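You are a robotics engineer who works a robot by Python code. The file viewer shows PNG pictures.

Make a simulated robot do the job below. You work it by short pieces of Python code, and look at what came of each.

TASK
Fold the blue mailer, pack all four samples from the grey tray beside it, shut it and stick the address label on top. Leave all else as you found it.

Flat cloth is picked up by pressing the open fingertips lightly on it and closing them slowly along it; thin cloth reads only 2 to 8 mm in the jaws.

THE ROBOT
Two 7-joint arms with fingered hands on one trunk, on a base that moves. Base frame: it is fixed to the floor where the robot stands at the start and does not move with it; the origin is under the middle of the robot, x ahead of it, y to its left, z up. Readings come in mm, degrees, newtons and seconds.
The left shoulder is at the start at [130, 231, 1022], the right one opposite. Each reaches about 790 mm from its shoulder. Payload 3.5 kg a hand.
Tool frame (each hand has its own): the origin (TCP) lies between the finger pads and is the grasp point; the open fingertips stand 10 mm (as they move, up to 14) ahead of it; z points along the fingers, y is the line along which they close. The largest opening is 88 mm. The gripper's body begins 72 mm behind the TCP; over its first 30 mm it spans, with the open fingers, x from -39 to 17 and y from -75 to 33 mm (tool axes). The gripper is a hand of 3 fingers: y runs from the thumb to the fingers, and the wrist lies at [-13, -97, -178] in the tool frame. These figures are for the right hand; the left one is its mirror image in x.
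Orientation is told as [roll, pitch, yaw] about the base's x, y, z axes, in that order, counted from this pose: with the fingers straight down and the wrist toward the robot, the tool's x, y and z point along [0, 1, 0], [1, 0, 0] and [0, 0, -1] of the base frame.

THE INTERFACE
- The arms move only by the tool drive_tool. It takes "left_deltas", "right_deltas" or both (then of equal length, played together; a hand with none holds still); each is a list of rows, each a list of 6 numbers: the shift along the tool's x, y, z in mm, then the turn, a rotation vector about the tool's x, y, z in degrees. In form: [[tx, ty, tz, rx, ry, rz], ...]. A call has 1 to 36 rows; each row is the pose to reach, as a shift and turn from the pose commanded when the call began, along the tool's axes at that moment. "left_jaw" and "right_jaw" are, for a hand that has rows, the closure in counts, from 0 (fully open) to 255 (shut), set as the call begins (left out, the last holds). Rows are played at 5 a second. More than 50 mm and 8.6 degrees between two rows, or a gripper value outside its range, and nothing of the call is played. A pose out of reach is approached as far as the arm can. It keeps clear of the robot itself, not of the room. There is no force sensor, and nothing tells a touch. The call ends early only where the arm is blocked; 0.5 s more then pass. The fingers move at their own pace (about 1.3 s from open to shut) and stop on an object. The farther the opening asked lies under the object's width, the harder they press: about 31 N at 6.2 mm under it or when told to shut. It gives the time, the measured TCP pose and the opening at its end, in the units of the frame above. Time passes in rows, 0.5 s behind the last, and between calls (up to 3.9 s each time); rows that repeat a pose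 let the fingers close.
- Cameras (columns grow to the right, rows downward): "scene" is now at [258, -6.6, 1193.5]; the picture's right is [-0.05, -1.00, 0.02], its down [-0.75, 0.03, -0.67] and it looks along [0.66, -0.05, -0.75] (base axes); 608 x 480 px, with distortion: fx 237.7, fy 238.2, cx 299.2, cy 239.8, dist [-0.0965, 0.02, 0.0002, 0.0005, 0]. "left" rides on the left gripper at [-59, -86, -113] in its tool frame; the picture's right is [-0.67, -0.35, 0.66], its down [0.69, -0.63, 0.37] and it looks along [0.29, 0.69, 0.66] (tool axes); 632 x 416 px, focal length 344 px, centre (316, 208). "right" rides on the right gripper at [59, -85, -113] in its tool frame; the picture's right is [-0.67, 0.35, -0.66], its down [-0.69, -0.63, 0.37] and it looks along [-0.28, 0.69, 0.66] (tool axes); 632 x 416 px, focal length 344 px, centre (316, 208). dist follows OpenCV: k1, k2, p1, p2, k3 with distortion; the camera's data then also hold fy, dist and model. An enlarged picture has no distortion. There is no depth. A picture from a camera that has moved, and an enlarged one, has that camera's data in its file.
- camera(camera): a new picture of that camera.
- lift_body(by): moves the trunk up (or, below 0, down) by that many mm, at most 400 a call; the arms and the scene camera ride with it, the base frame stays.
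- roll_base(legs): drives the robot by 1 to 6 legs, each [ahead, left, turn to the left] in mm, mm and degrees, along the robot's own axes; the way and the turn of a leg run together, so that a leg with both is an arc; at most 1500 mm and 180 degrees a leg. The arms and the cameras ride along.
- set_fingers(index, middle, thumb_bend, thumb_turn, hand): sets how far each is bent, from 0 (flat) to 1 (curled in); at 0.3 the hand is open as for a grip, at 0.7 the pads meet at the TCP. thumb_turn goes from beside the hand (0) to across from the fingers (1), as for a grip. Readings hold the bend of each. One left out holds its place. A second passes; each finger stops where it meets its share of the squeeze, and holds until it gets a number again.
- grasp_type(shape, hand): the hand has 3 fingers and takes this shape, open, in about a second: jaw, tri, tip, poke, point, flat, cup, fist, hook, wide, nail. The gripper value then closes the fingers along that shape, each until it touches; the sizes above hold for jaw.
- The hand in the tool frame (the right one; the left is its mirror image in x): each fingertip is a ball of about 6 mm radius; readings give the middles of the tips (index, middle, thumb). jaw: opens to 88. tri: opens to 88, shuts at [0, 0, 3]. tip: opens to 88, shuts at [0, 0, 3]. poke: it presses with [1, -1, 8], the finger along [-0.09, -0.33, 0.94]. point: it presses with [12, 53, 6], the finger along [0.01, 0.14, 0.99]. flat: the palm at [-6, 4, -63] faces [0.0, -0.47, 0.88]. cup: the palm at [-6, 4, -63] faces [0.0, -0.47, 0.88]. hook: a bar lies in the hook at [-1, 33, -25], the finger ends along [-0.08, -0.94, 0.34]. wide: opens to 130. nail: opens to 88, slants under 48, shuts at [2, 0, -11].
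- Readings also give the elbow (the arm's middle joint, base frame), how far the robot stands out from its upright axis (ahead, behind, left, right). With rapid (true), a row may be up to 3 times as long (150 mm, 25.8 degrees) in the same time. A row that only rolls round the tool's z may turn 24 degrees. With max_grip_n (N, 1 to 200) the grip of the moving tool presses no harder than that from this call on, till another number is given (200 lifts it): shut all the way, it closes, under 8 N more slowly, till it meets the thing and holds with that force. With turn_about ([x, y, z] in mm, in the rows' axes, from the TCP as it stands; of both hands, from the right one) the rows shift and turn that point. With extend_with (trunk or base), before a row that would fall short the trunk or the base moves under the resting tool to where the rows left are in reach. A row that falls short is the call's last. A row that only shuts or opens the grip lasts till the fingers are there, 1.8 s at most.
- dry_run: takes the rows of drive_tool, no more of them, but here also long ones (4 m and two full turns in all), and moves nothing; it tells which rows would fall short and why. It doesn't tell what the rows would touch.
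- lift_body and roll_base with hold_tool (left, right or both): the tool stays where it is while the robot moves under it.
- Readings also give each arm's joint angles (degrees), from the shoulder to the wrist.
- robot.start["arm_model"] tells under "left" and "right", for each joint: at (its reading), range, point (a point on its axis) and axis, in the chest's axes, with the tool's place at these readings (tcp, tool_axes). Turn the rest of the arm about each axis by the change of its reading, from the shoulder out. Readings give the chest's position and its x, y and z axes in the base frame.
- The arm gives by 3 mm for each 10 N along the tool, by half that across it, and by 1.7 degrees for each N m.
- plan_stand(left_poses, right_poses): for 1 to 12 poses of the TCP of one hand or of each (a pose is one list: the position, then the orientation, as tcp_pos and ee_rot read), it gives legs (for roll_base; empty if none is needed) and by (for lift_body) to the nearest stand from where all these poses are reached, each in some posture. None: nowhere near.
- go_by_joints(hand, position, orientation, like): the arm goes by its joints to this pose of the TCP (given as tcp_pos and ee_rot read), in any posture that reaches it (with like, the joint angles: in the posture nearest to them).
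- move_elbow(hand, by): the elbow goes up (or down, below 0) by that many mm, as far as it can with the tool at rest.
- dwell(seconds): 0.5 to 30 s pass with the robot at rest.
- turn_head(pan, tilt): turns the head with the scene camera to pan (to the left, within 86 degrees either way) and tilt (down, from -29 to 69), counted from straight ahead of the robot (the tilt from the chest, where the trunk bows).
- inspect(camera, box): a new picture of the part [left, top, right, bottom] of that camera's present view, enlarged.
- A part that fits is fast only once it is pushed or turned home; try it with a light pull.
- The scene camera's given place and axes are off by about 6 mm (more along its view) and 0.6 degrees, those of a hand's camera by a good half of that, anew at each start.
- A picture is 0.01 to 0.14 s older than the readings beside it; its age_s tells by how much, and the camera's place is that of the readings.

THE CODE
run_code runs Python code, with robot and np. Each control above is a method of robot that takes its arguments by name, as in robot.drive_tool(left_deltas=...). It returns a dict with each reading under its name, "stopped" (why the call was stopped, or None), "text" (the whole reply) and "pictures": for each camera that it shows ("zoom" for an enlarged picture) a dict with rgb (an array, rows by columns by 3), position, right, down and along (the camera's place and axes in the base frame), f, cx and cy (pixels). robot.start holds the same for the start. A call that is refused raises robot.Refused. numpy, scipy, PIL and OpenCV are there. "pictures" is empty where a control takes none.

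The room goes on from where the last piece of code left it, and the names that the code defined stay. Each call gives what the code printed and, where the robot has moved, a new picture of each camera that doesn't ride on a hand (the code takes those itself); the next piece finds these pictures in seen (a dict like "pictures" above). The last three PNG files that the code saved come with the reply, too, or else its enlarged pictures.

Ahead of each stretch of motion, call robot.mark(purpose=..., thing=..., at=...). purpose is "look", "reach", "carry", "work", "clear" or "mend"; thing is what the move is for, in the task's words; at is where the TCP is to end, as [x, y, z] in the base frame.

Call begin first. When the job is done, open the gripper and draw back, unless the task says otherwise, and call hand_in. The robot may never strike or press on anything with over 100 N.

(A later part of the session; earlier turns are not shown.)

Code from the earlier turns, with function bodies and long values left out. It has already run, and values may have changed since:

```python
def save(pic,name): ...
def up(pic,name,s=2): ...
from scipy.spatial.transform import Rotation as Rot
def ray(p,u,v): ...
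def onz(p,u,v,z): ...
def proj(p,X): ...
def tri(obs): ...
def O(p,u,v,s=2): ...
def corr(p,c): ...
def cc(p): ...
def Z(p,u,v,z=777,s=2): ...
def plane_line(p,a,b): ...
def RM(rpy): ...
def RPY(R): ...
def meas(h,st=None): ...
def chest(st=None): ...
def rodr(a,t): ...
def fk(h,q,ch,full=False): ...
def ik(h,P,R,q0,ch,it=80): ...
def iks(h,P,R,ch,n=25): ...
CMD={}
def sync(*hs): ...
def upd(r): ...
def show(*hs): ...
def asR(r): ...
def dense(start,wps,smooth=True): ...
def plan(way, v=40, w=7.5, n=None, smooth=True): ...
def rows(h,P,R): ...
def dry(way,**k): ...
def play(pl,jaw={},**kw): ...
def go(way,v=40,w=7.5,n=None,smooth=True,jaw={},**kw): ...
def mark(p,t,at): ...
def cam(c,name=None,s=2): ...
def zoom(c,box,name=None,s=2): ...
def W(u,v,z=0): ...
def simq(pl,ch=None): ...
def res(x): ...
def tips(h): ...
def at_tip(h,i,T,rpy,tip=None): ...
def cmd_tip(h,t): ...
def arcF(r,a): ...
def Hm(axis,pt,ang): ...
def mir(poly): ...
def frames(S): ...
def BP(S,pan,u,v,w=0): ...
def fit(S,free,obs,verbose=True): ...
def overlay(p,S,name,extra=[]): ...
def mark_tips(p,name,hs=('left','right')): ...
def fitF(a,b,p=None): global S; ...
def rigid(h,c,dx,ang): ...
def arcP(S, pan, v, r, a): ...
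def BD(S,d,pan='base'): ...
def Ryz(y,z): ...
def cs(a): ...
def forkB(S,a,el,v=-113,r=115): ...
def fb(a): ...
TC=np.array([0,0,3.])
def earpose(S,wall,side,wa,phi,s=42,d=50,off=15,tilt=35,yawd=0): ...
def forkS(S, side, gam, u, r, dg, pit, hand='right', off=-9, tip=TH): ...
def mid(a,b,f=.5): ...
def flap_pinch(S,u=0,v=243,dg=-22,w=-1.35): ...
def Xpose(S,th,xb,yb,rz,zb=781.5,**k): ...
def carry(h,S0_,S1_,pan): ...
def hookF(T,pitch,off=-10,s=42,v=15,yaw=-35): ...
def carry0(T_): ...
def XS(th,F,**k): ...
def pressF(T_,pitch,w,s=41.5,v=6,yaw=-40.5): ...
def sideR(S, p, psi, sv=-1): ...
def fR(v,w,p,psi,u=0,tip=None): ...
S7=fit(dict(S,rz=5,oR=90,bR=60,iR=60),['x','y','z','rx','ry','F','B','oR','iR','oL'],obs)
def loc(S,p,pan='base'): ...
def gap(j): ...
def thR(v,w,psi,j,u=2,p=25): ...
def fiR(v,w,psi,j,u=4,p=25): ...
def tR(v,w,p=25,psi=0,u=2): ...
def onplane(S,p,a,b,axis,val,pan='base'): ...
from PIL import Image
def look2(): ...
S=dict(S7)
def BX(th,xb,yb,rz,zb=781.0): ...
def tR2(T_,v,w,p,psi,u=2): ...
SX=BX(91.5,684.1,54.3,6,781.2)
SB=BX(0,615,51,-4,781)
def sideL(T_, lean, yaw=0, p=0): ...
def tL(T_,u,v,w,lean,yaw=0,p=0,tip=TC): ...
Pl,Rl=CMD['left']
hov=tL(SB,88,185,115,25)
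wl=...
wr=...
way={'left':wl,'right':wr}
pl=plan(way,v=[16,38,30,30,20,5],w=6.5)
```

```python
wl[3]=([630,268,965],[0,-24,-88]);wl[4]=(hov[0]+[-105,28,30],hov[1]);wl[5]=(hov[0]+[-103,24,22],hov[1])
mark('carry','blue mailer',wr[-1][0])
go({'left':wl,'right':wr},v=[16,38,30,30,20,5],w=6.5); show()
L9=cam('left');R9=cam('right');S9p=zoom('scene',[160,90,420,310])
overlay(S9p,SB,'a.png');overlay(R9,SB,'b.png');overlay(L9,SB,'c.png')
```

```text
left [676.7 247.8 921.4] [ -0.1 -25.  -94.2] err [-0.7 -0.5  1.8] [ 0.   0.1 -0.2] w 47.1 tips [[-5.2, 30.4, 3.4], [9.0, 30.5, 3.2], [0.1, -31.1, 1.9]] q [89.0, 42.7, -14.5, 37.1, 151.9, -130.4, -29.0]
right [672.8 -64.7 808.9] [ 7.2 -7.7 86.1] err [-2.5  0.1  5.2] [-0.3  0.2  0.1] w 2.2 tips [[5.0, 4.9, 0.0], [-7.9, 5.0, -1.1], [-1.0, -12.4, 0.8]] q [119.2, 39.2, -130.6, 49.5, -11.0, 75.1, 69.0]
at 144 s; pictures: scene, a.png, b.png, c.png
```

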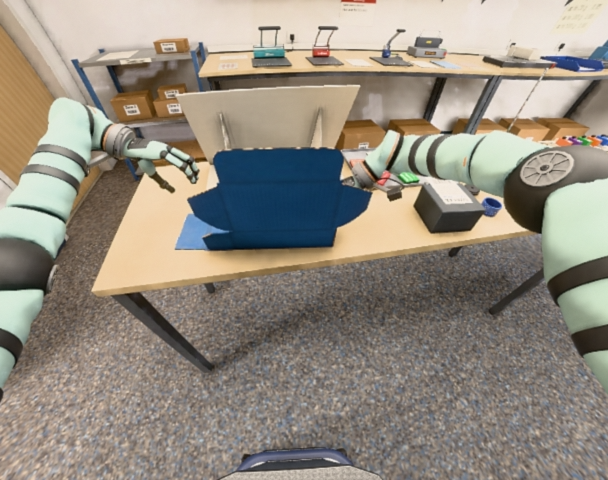

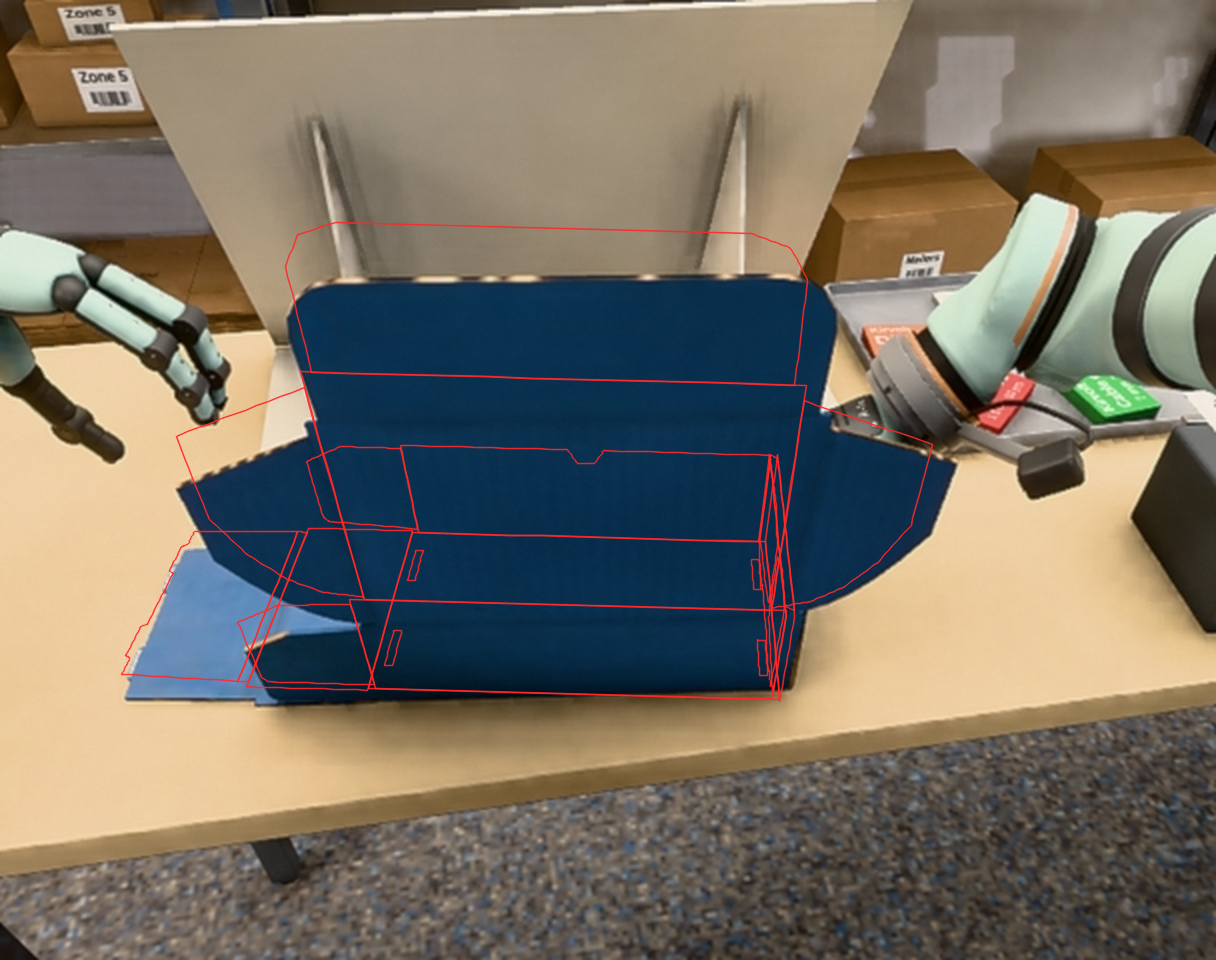

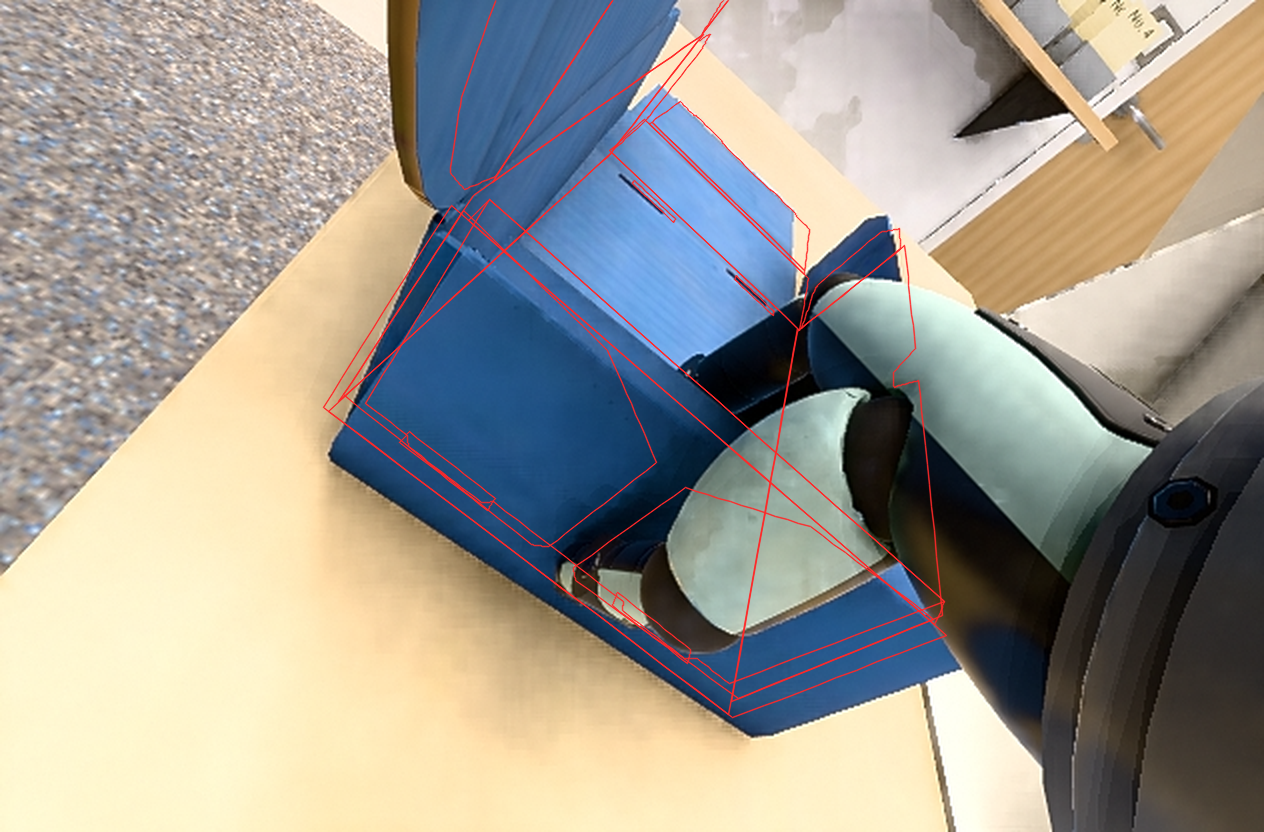

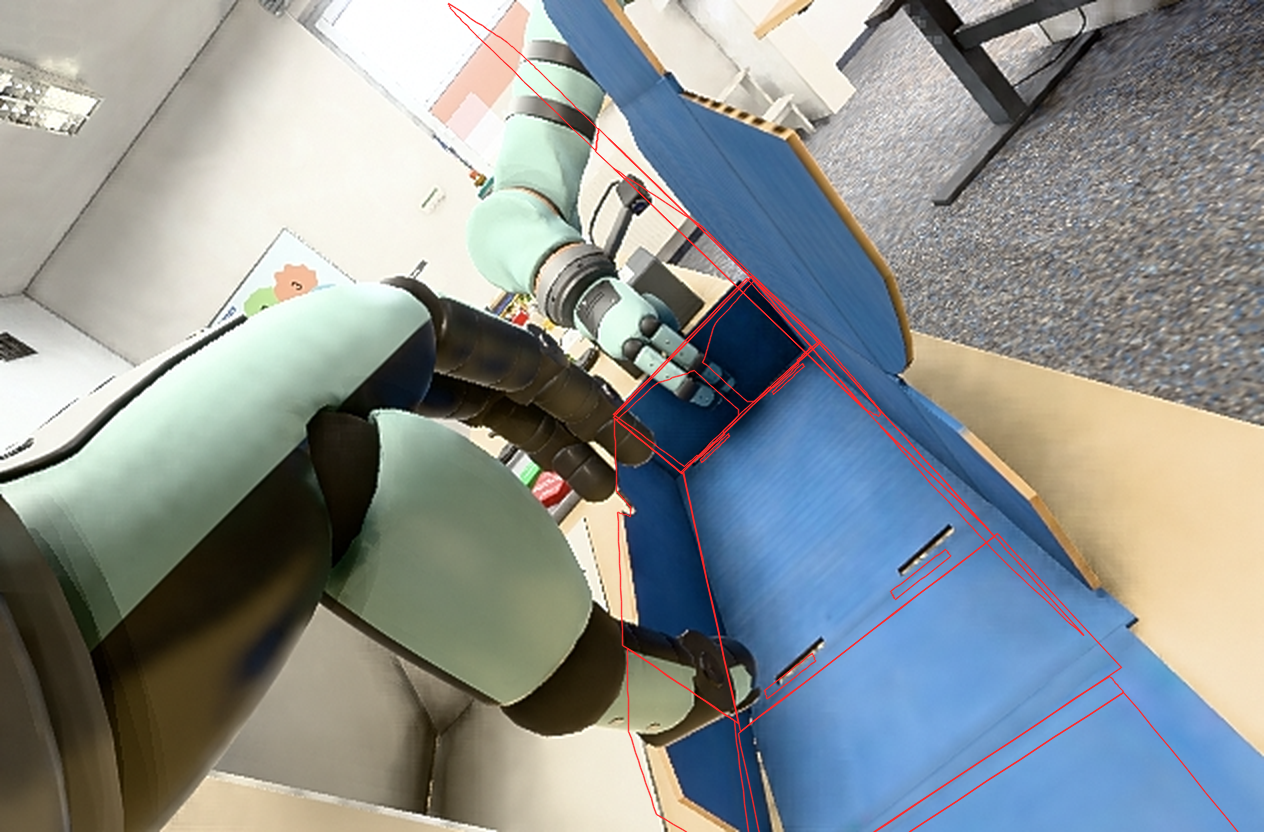

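```python
obs=[(('lid',-266.3,-103.2),S9p,835,412),(('lid',-266.3,103.2),S9p,305,423),(('dR',-238.3,-161.6),S9p,956,462),(('dL',-238.3,161.6),S9p,177,487),(('iL',-61.3,255.4),S9p,126,696),(('iL',61.3,255.4),S9p,186,550),(('oR',-68,-115.2,-2.7),R9,329,458),(('oR',68,-115.2,-2.7),R9,752,738),(('oR',-68,-183,-2.7),R9,436,215),(('iL',-61.3,255.4),R9,660,87),(('oL',-68,183),L9,1137,619),(('base',-49.2,105),L9,949,526),(('base',21.4,105),L9,820,639),(('F',134.8,-111),L9,616,414),(('dL',-238.3,161.6),L9,790,140),(('lid',-266.3,103.2),L9,667,74)]
S9=fit(dict(SB,B=86),['x','y','z','rx','ry','rz','F','B','lid','oR','oL'],obs)
overlay(L9,S9,'b.png');overlay(R9,S9,'c.png')
def lookL(box,name='a.png',g=1.5):
    z=zoom('left',box);a=z['rgb'].astype(float);Image.fromarray((np.clip(a/255*g,0,1)**0.55*255).astype('uint8')).resize((1264,832),Image.BICUBIC).save(name);return z
z=lookL([300,130,420,245])
for t in tips('right'): print(loc(S9,t))
print([BP(S9,'base',u,v,-2.7).round(1) for u in (-66,66) for v in (-115,115)])
```

```text
{'x': 678.5, 'y': 41.4, 'z': 782.6, 'rz': -0.8, 'ry': -1.6, 'rx': -0.2, 'F': 95.0, 'B': 91.0, 'FeL': -5.0, 'FeR': 88.2, 'lid': -9.2, 'dR': 1.3, 'BeR': 88.7, 'BeL': 0.0, 'dL': -7.2, 'oR': 92.4, 'bR': 60.0, 'iR': 120.0, 'oL': 0.3} res [ 4.  3.  1.  2.  1.  5. 22.  3. 17.  2.  2.  2.  6.  5.  2.  2.]
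[  -8.2 -102.3   27.7]
[   4.8 -102.8   26.8]
[  -3.3 -119.7   23.6]
[array([611.6, -71.5, 778.6]), array([614.8, 156.2, 777.8]), array([742.3, -73.3, 782.2]), array([745.4, 154.4, 781.3])]
at 144 s; pictures: b.png, c.png, a.png
```

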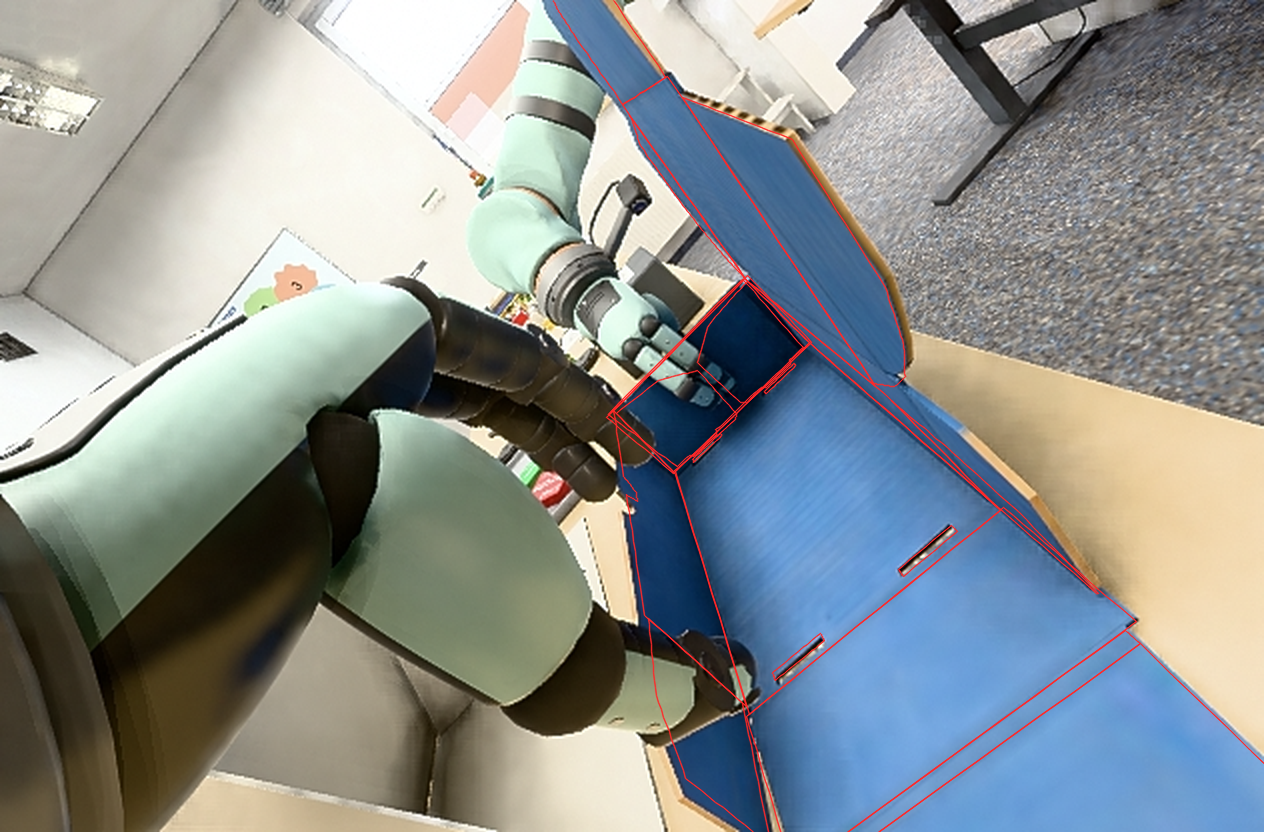

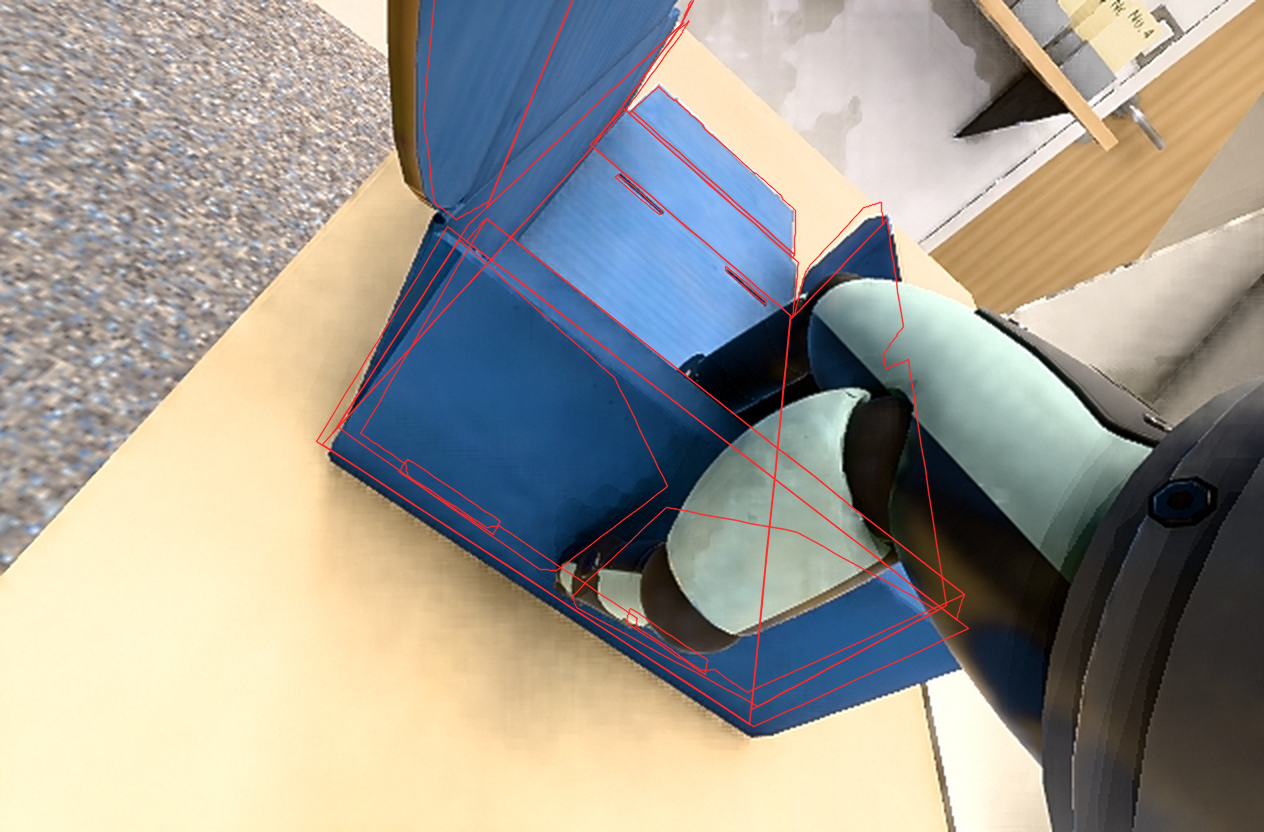

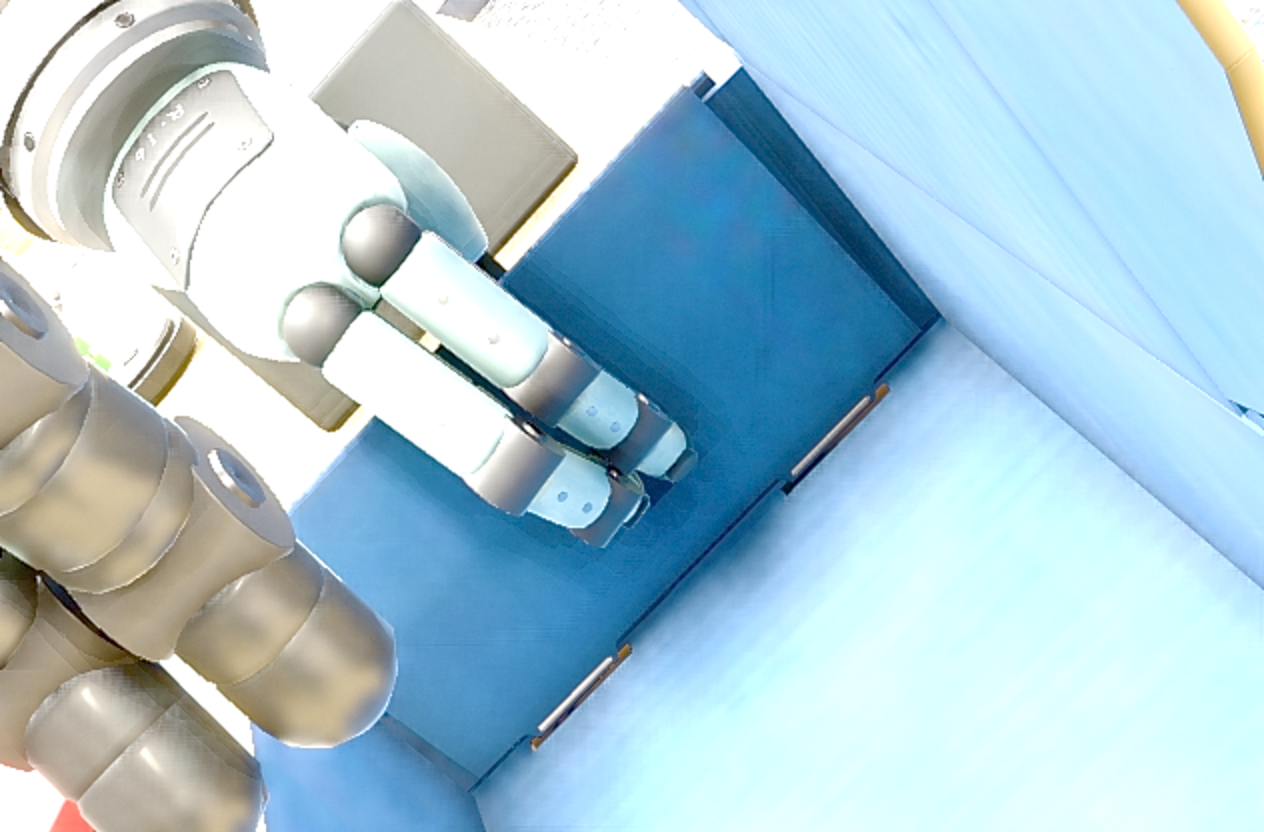

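```python
P,R=CMD['right']
R2=Rot.from_rotvec(np.radians(2)*np.array([0,1,0])).as_matrix()@R
mark('work','blue mailer',P+[3,0,-10])
go({'right':[(P+[3,0,-10],R2)]},v=3.5); show('right')
z=lookL([300,130,420,245])
```

```text
right [674.7 -65.3 805.1] [ 9.2 -7.8 85.7] err [-3.6 -0.5 11.4] [-0.   0.2  0. ] w 1.6 tips [[5.0, 4.9, 0.0], [-7.9, 5.0, -1.1], [-0.2, -10.6, 0.6]] q [116.2, 37.6, -127.4, 44.0, -15.3, 79.6, 70.1]
at 145 s; pictures: scene, a.png
```

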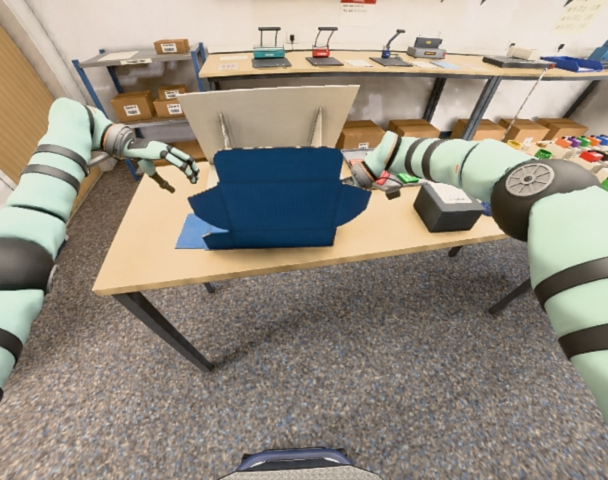

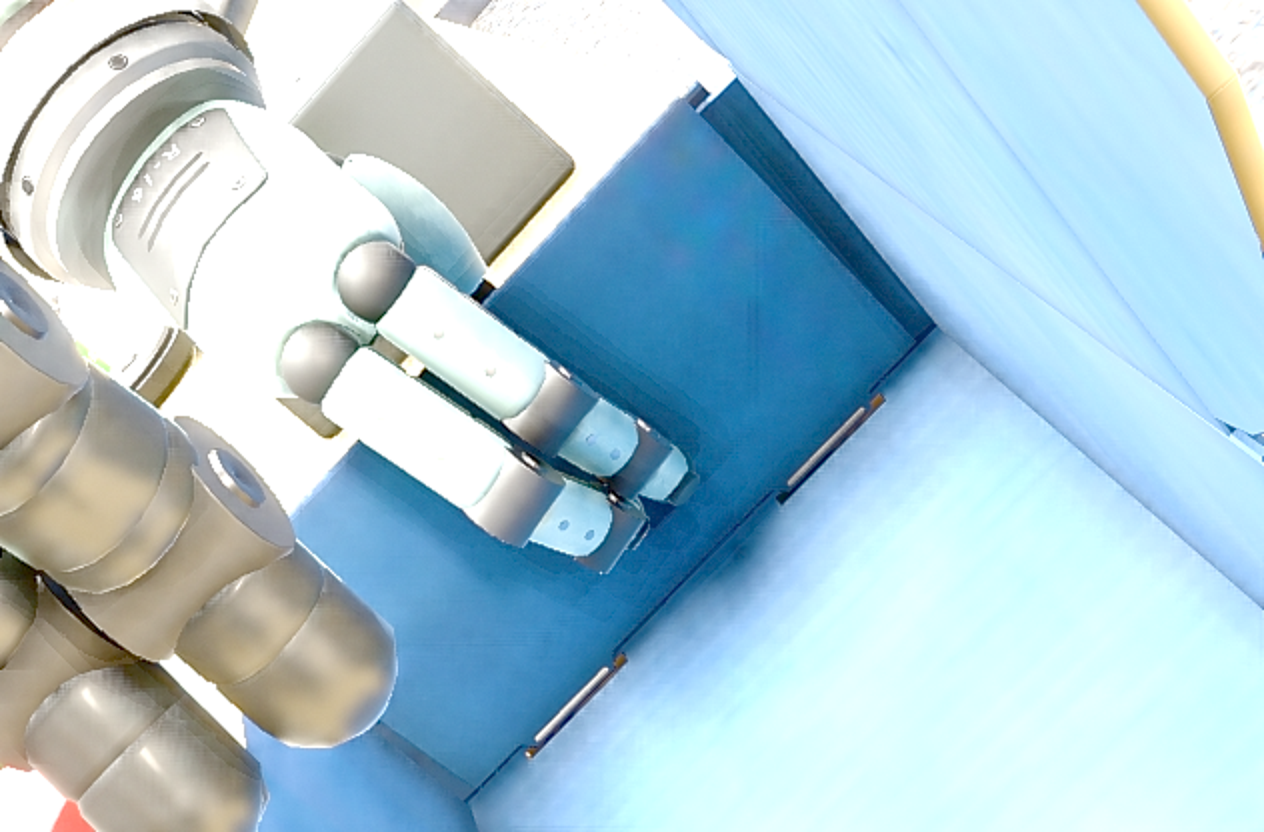

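```python
z=lookL([372,168,412,204],'a.png'); z=lookL([355,130,395,166],'b.png'); zr=zoom('right',[190,80,400,230],'c.png')
```

```text
at 145 s; pictures: a.png, b.png, c.png
```

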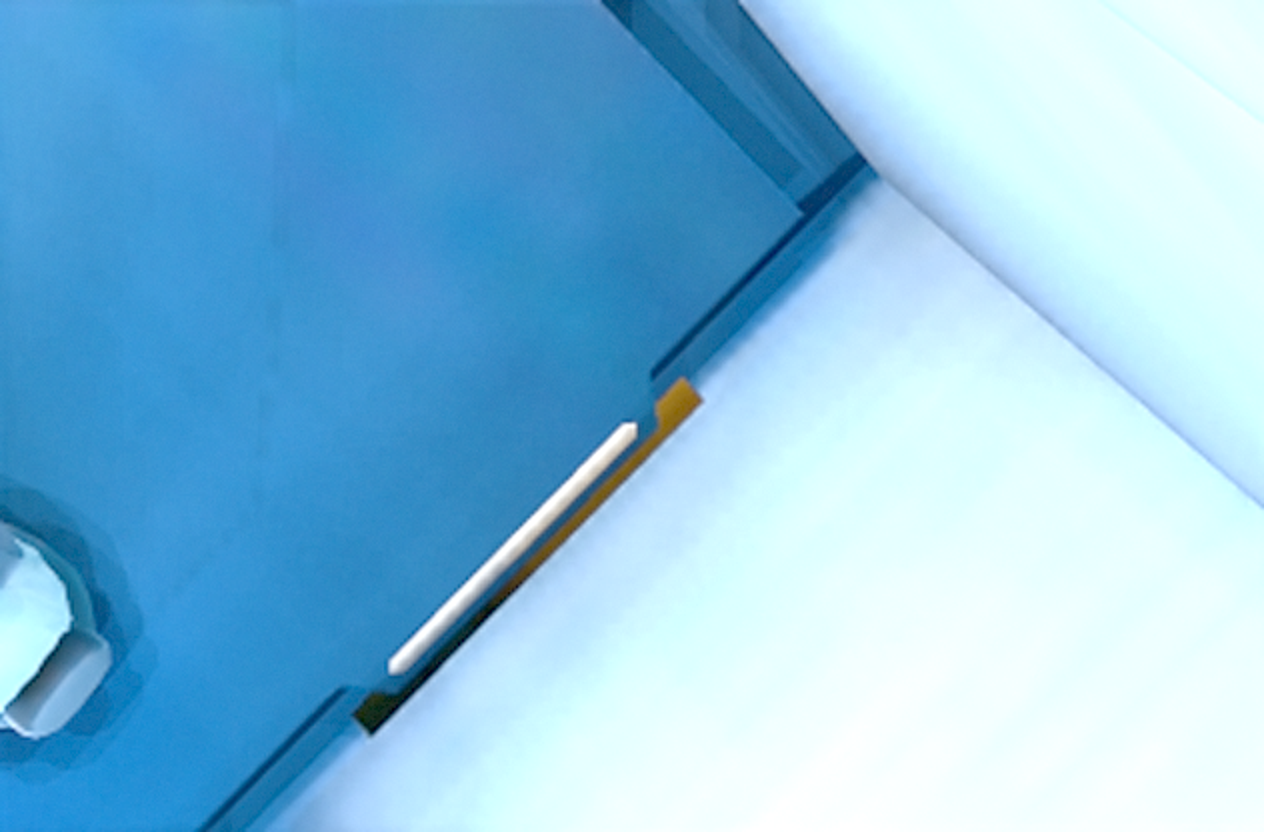

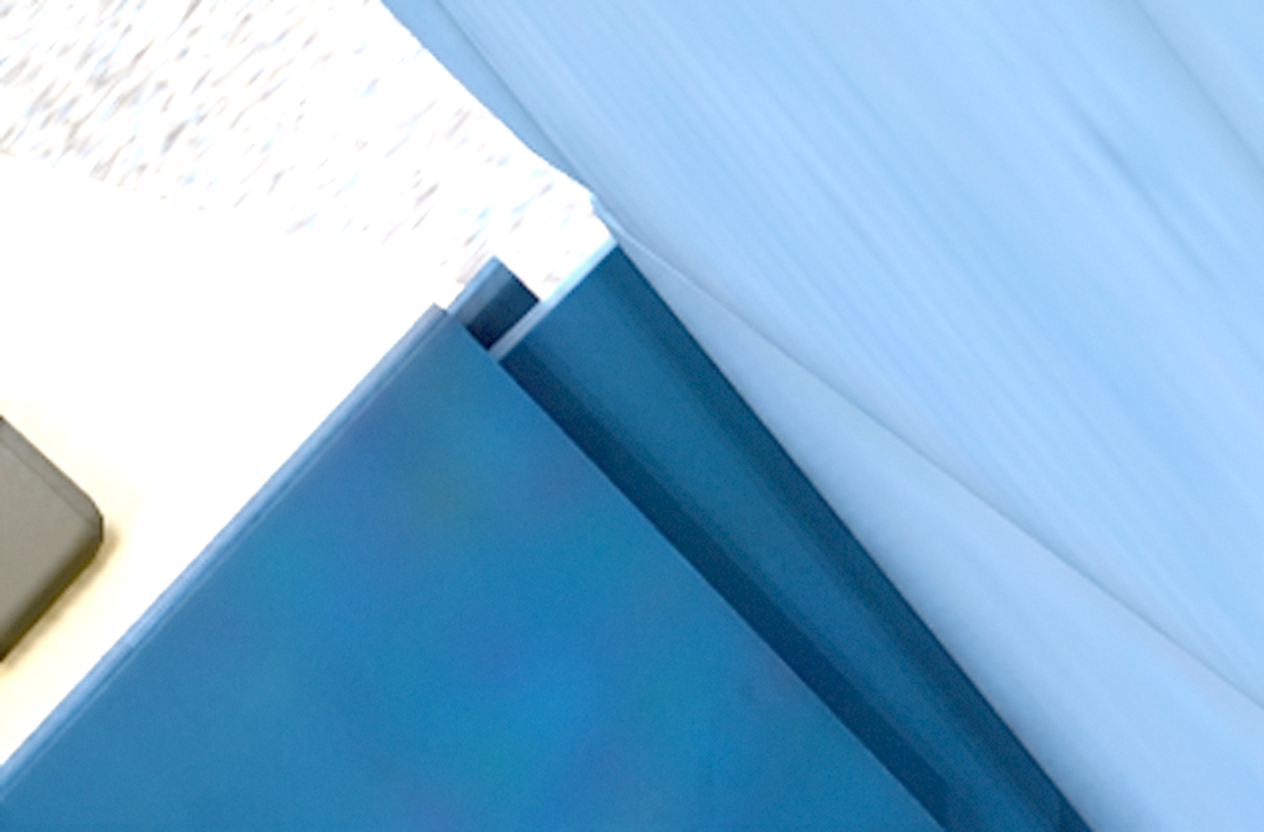

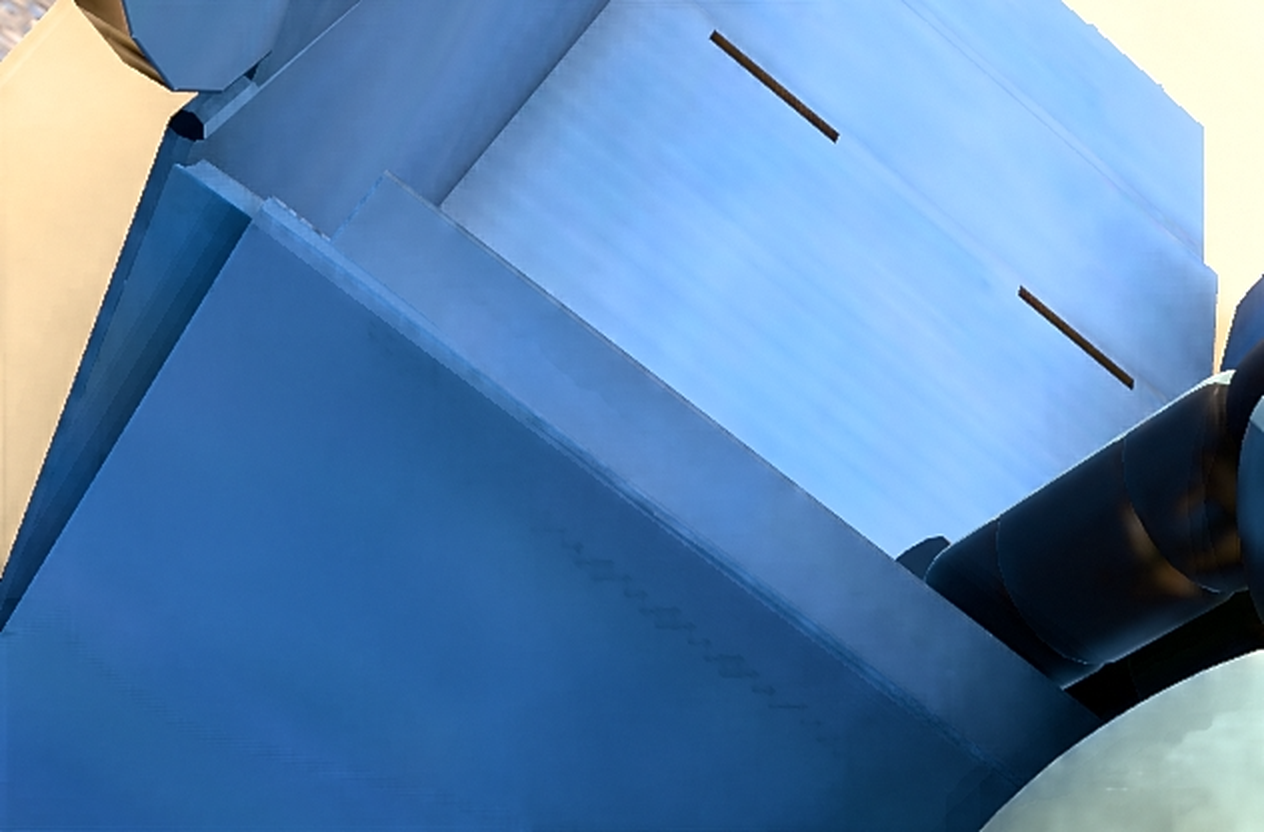

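```python
P,R=CMD['right']
go({'right':[(P+[1,0,-9],R)]},v=3); show('right')
z=lookL([300,130,420,245])
```

```text
right [676.6 -64.8 798.8] [ 9.1 -7.8 85.7] err [-2.7 -0.  14.1] [-0.   0.1 -0. ] w 1.5 tips [[5.0, 4.9, 0.0], [-7.6, 6.1, -2.6], [-0.2, -10.6, 0.6]] q [115.1, 37.0, -127.2, 42.5, -15.4, 80.1, 69.4]
at 146 s; pictures: scene, a.png
```

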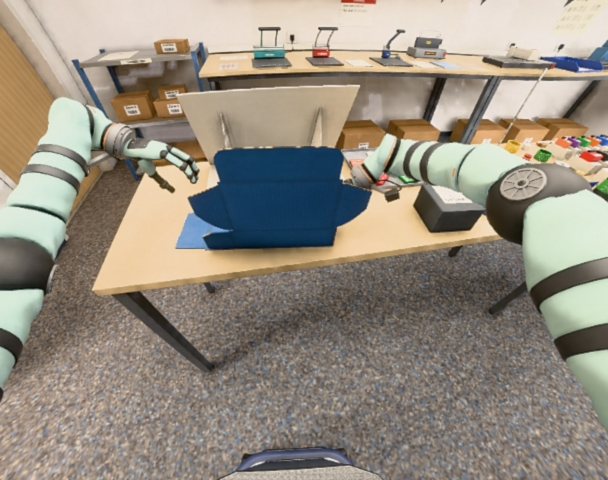

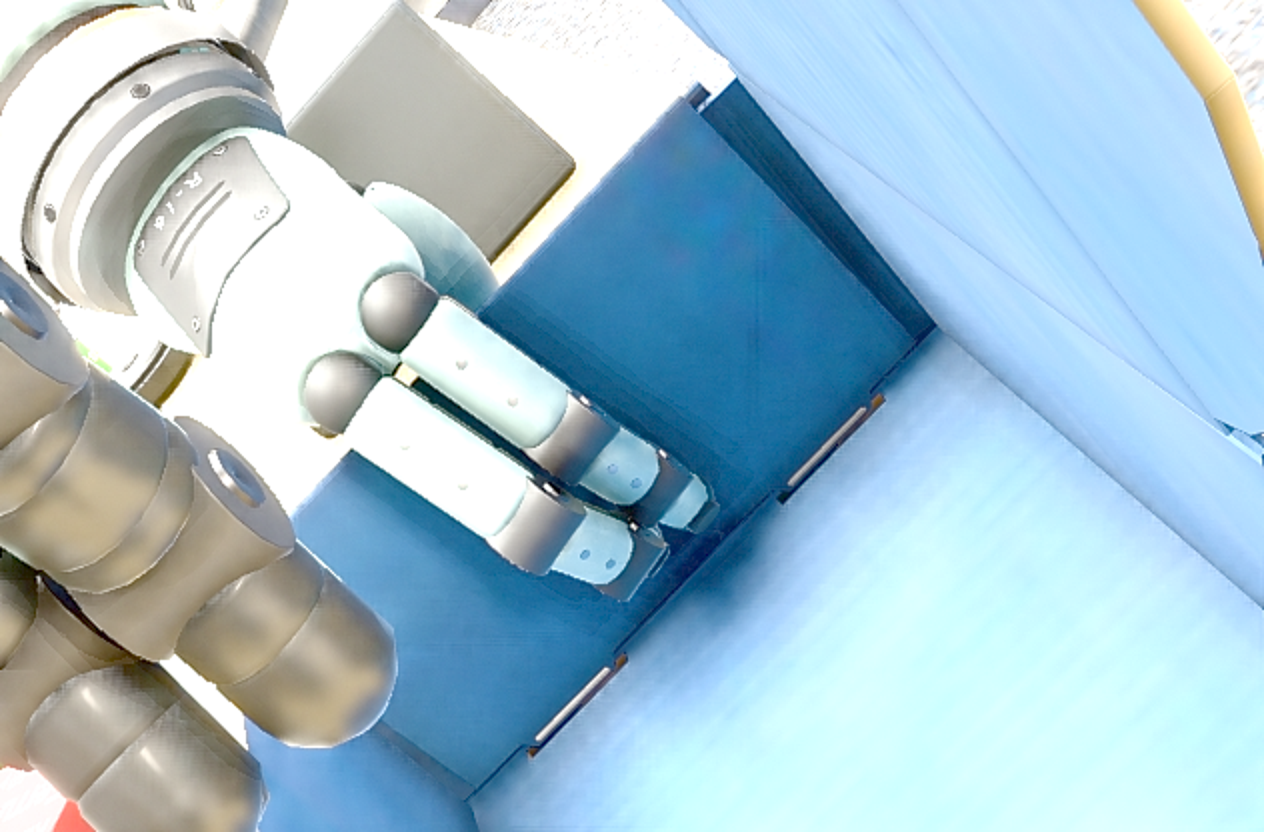

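```python
P,R=CMD['right']
go({'right':[(P+[0.5,0,-8],R)]},v=3); show('right')
z=lookL([300,130,420,245]); zr=zoom('right',[150,80,500,340],'c.png')
```

```text
right [677.  -65.6 790.3] [ 8.9 -7.7 85.7] err [-2.8 -0.8 13.6] [-0.2 -0.1 -0. ] w 1.5 tips [[5.0, 4.9, 0.0], [-7.6, 6.1, -2.6], [-0.2, -10.6, 0.6]] q [114.0, 36.4, -126.9, 41.5, -15.4, 79.8, 69.0]
at 147 s; pictures: scene, a.png, c.png
```

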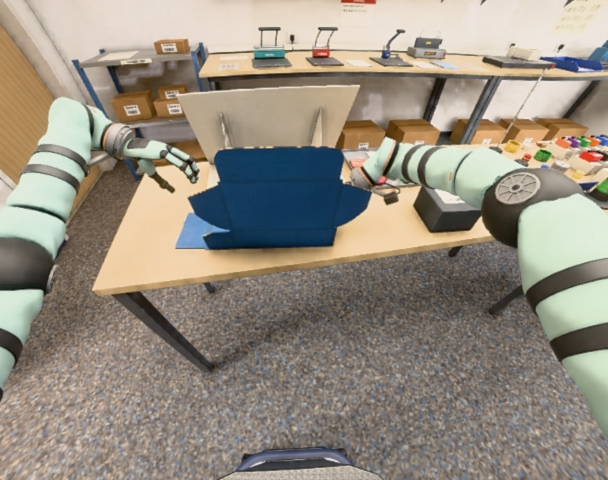

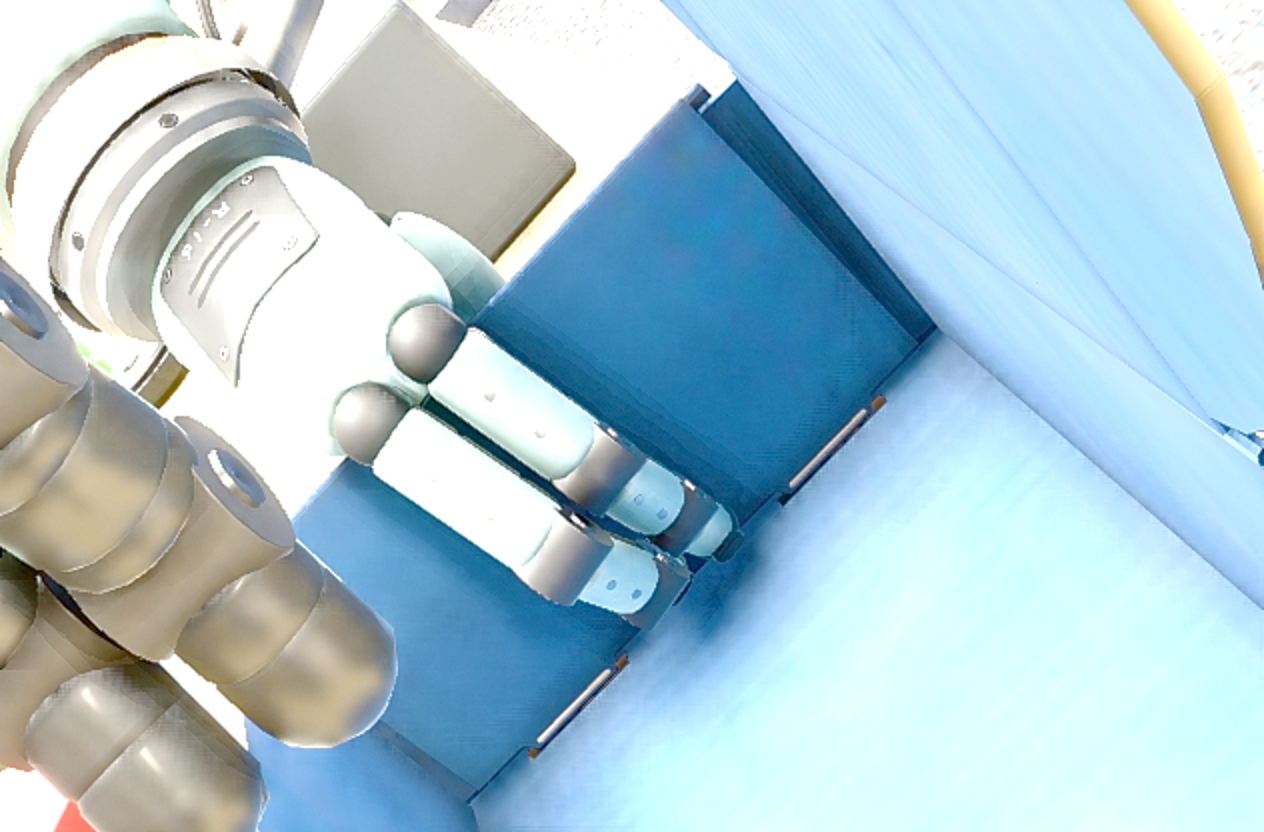

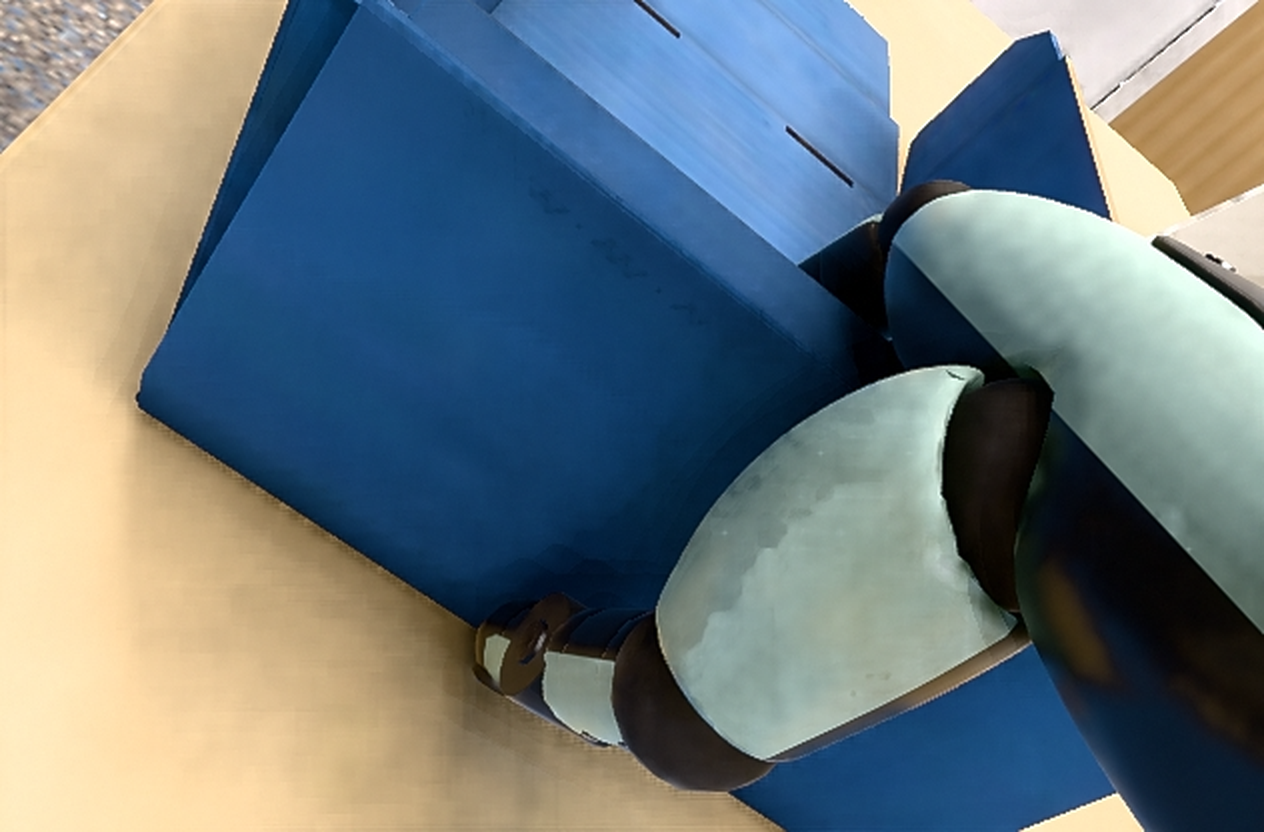

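```python
def P2(p,a,b): return (cc(p),(a+.5)/2-.5,(b+.5)/2-.5)
Pm,Rm=meas('right')
X,res=tri([P2(z,427,343),P2(zr,940,235)]);print(X,res,Rm.T@(X-Pm),loc(S9,X))
X,res=tri([P2(z,688,88),P2(zoom('right',[190,40,400,190]),0,0)]) if 0 else (None,None)
S9.update(ry=0,z=780.8,B=81.5,lid=0,F=88)
print(onplane(S9,z,688,88,0,-64),onplane(S9,z,475,320,1,-108))
print(meas('right'),meas('left'))
```

```text
[677.6 -50.6 859. ] [0.5, 0.5] [ 10.7  24.  -65.2] [  2.6 -93.3  76.8]
[-64.  -70.1  82.8] [  -7.1 -108.    70.1]
(array([677. , -65.6, 790.3]), array([[-1. ,  0.1, -0.1],
       [ 0.1,  1. ,  0.1],
       [ 0.2,  0.1, -1. ]])) (array([674.2, 246.5, 921.1]), array([[ 1. , -0.1, -0. ],
       [-0.1, -0.9, -0.4],
       [-0. ,  0.4, -0.9]]))
at 147 s; pictures: none, as the robot has not moved
```

```python
P,R=CMD['right']
for a in (8,11,-28):
    R2=Rot.from_rotvec(np.radians(a)*np.array([0,1,0])).as_matrix()@R
    dry({'right':[(P,R2)]},w=4); print(RPY(R2))
```

```text
2 rows: every row is in reach
right fingertips at the last pose, as now bent (base frame): [[673.0, -60.0, 780.0], [686.0, -61.0, 779.0], [676.0, -76.0, 775.0]]
[17.1 -7.2 84.7]
3 rows: right hand would fall short: row 3 (row 3: the arm is stretched; short by 1.0 mm and 4.0 degrees; the last pose is in reach with the trunk moved by -100.0 mm; with extend_with the robot looks for a place from which the rows are in reach)
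right fingertips at the last pose, as now bent (base frame): [[673.0, -60.0, 780.0], [686.0, -61.0, 778.0], [676.0, -76.0, 775.0]]
[20.1 -6.9 84.3]
7 rows: every row is in reach
right fingertips at the last pose, as now bent (base frame): [[673.0, -60.0, 777.0], [684.0, -61.0, 784.0], [678.0, -76.0, 775.0]]
[-19.3  -8.9  89.9]
at 147 s; pictures: scene
```

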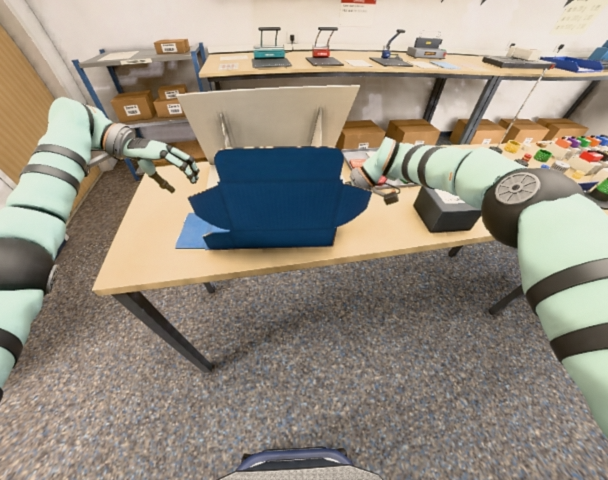

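```python
P,R=CMD['right']
go({'right':[(P+[0,0,4],[-17,-10,89])]},w=6); show('right')
z=lookL([300,130,420,245]); zr=zoom('right',[150,80,500,340],'c.png')
```

```text
right [674.6 -64.5 791.1] [-16.4  -9.4  88.5] err [-5.2  0.3 10.4] [-0.6  0.6 -0.4] w 1.5 tips [[3.8, 5.1, -0.7], [-7.9, 7.4, -1.2], [-0.2, -10.6, 0.6]] q [118.6, 53.0, -120.4, 76.8, -8.8, 35.2, 66.2]
at 148 s; pictures: scene, a.png, c.png
```

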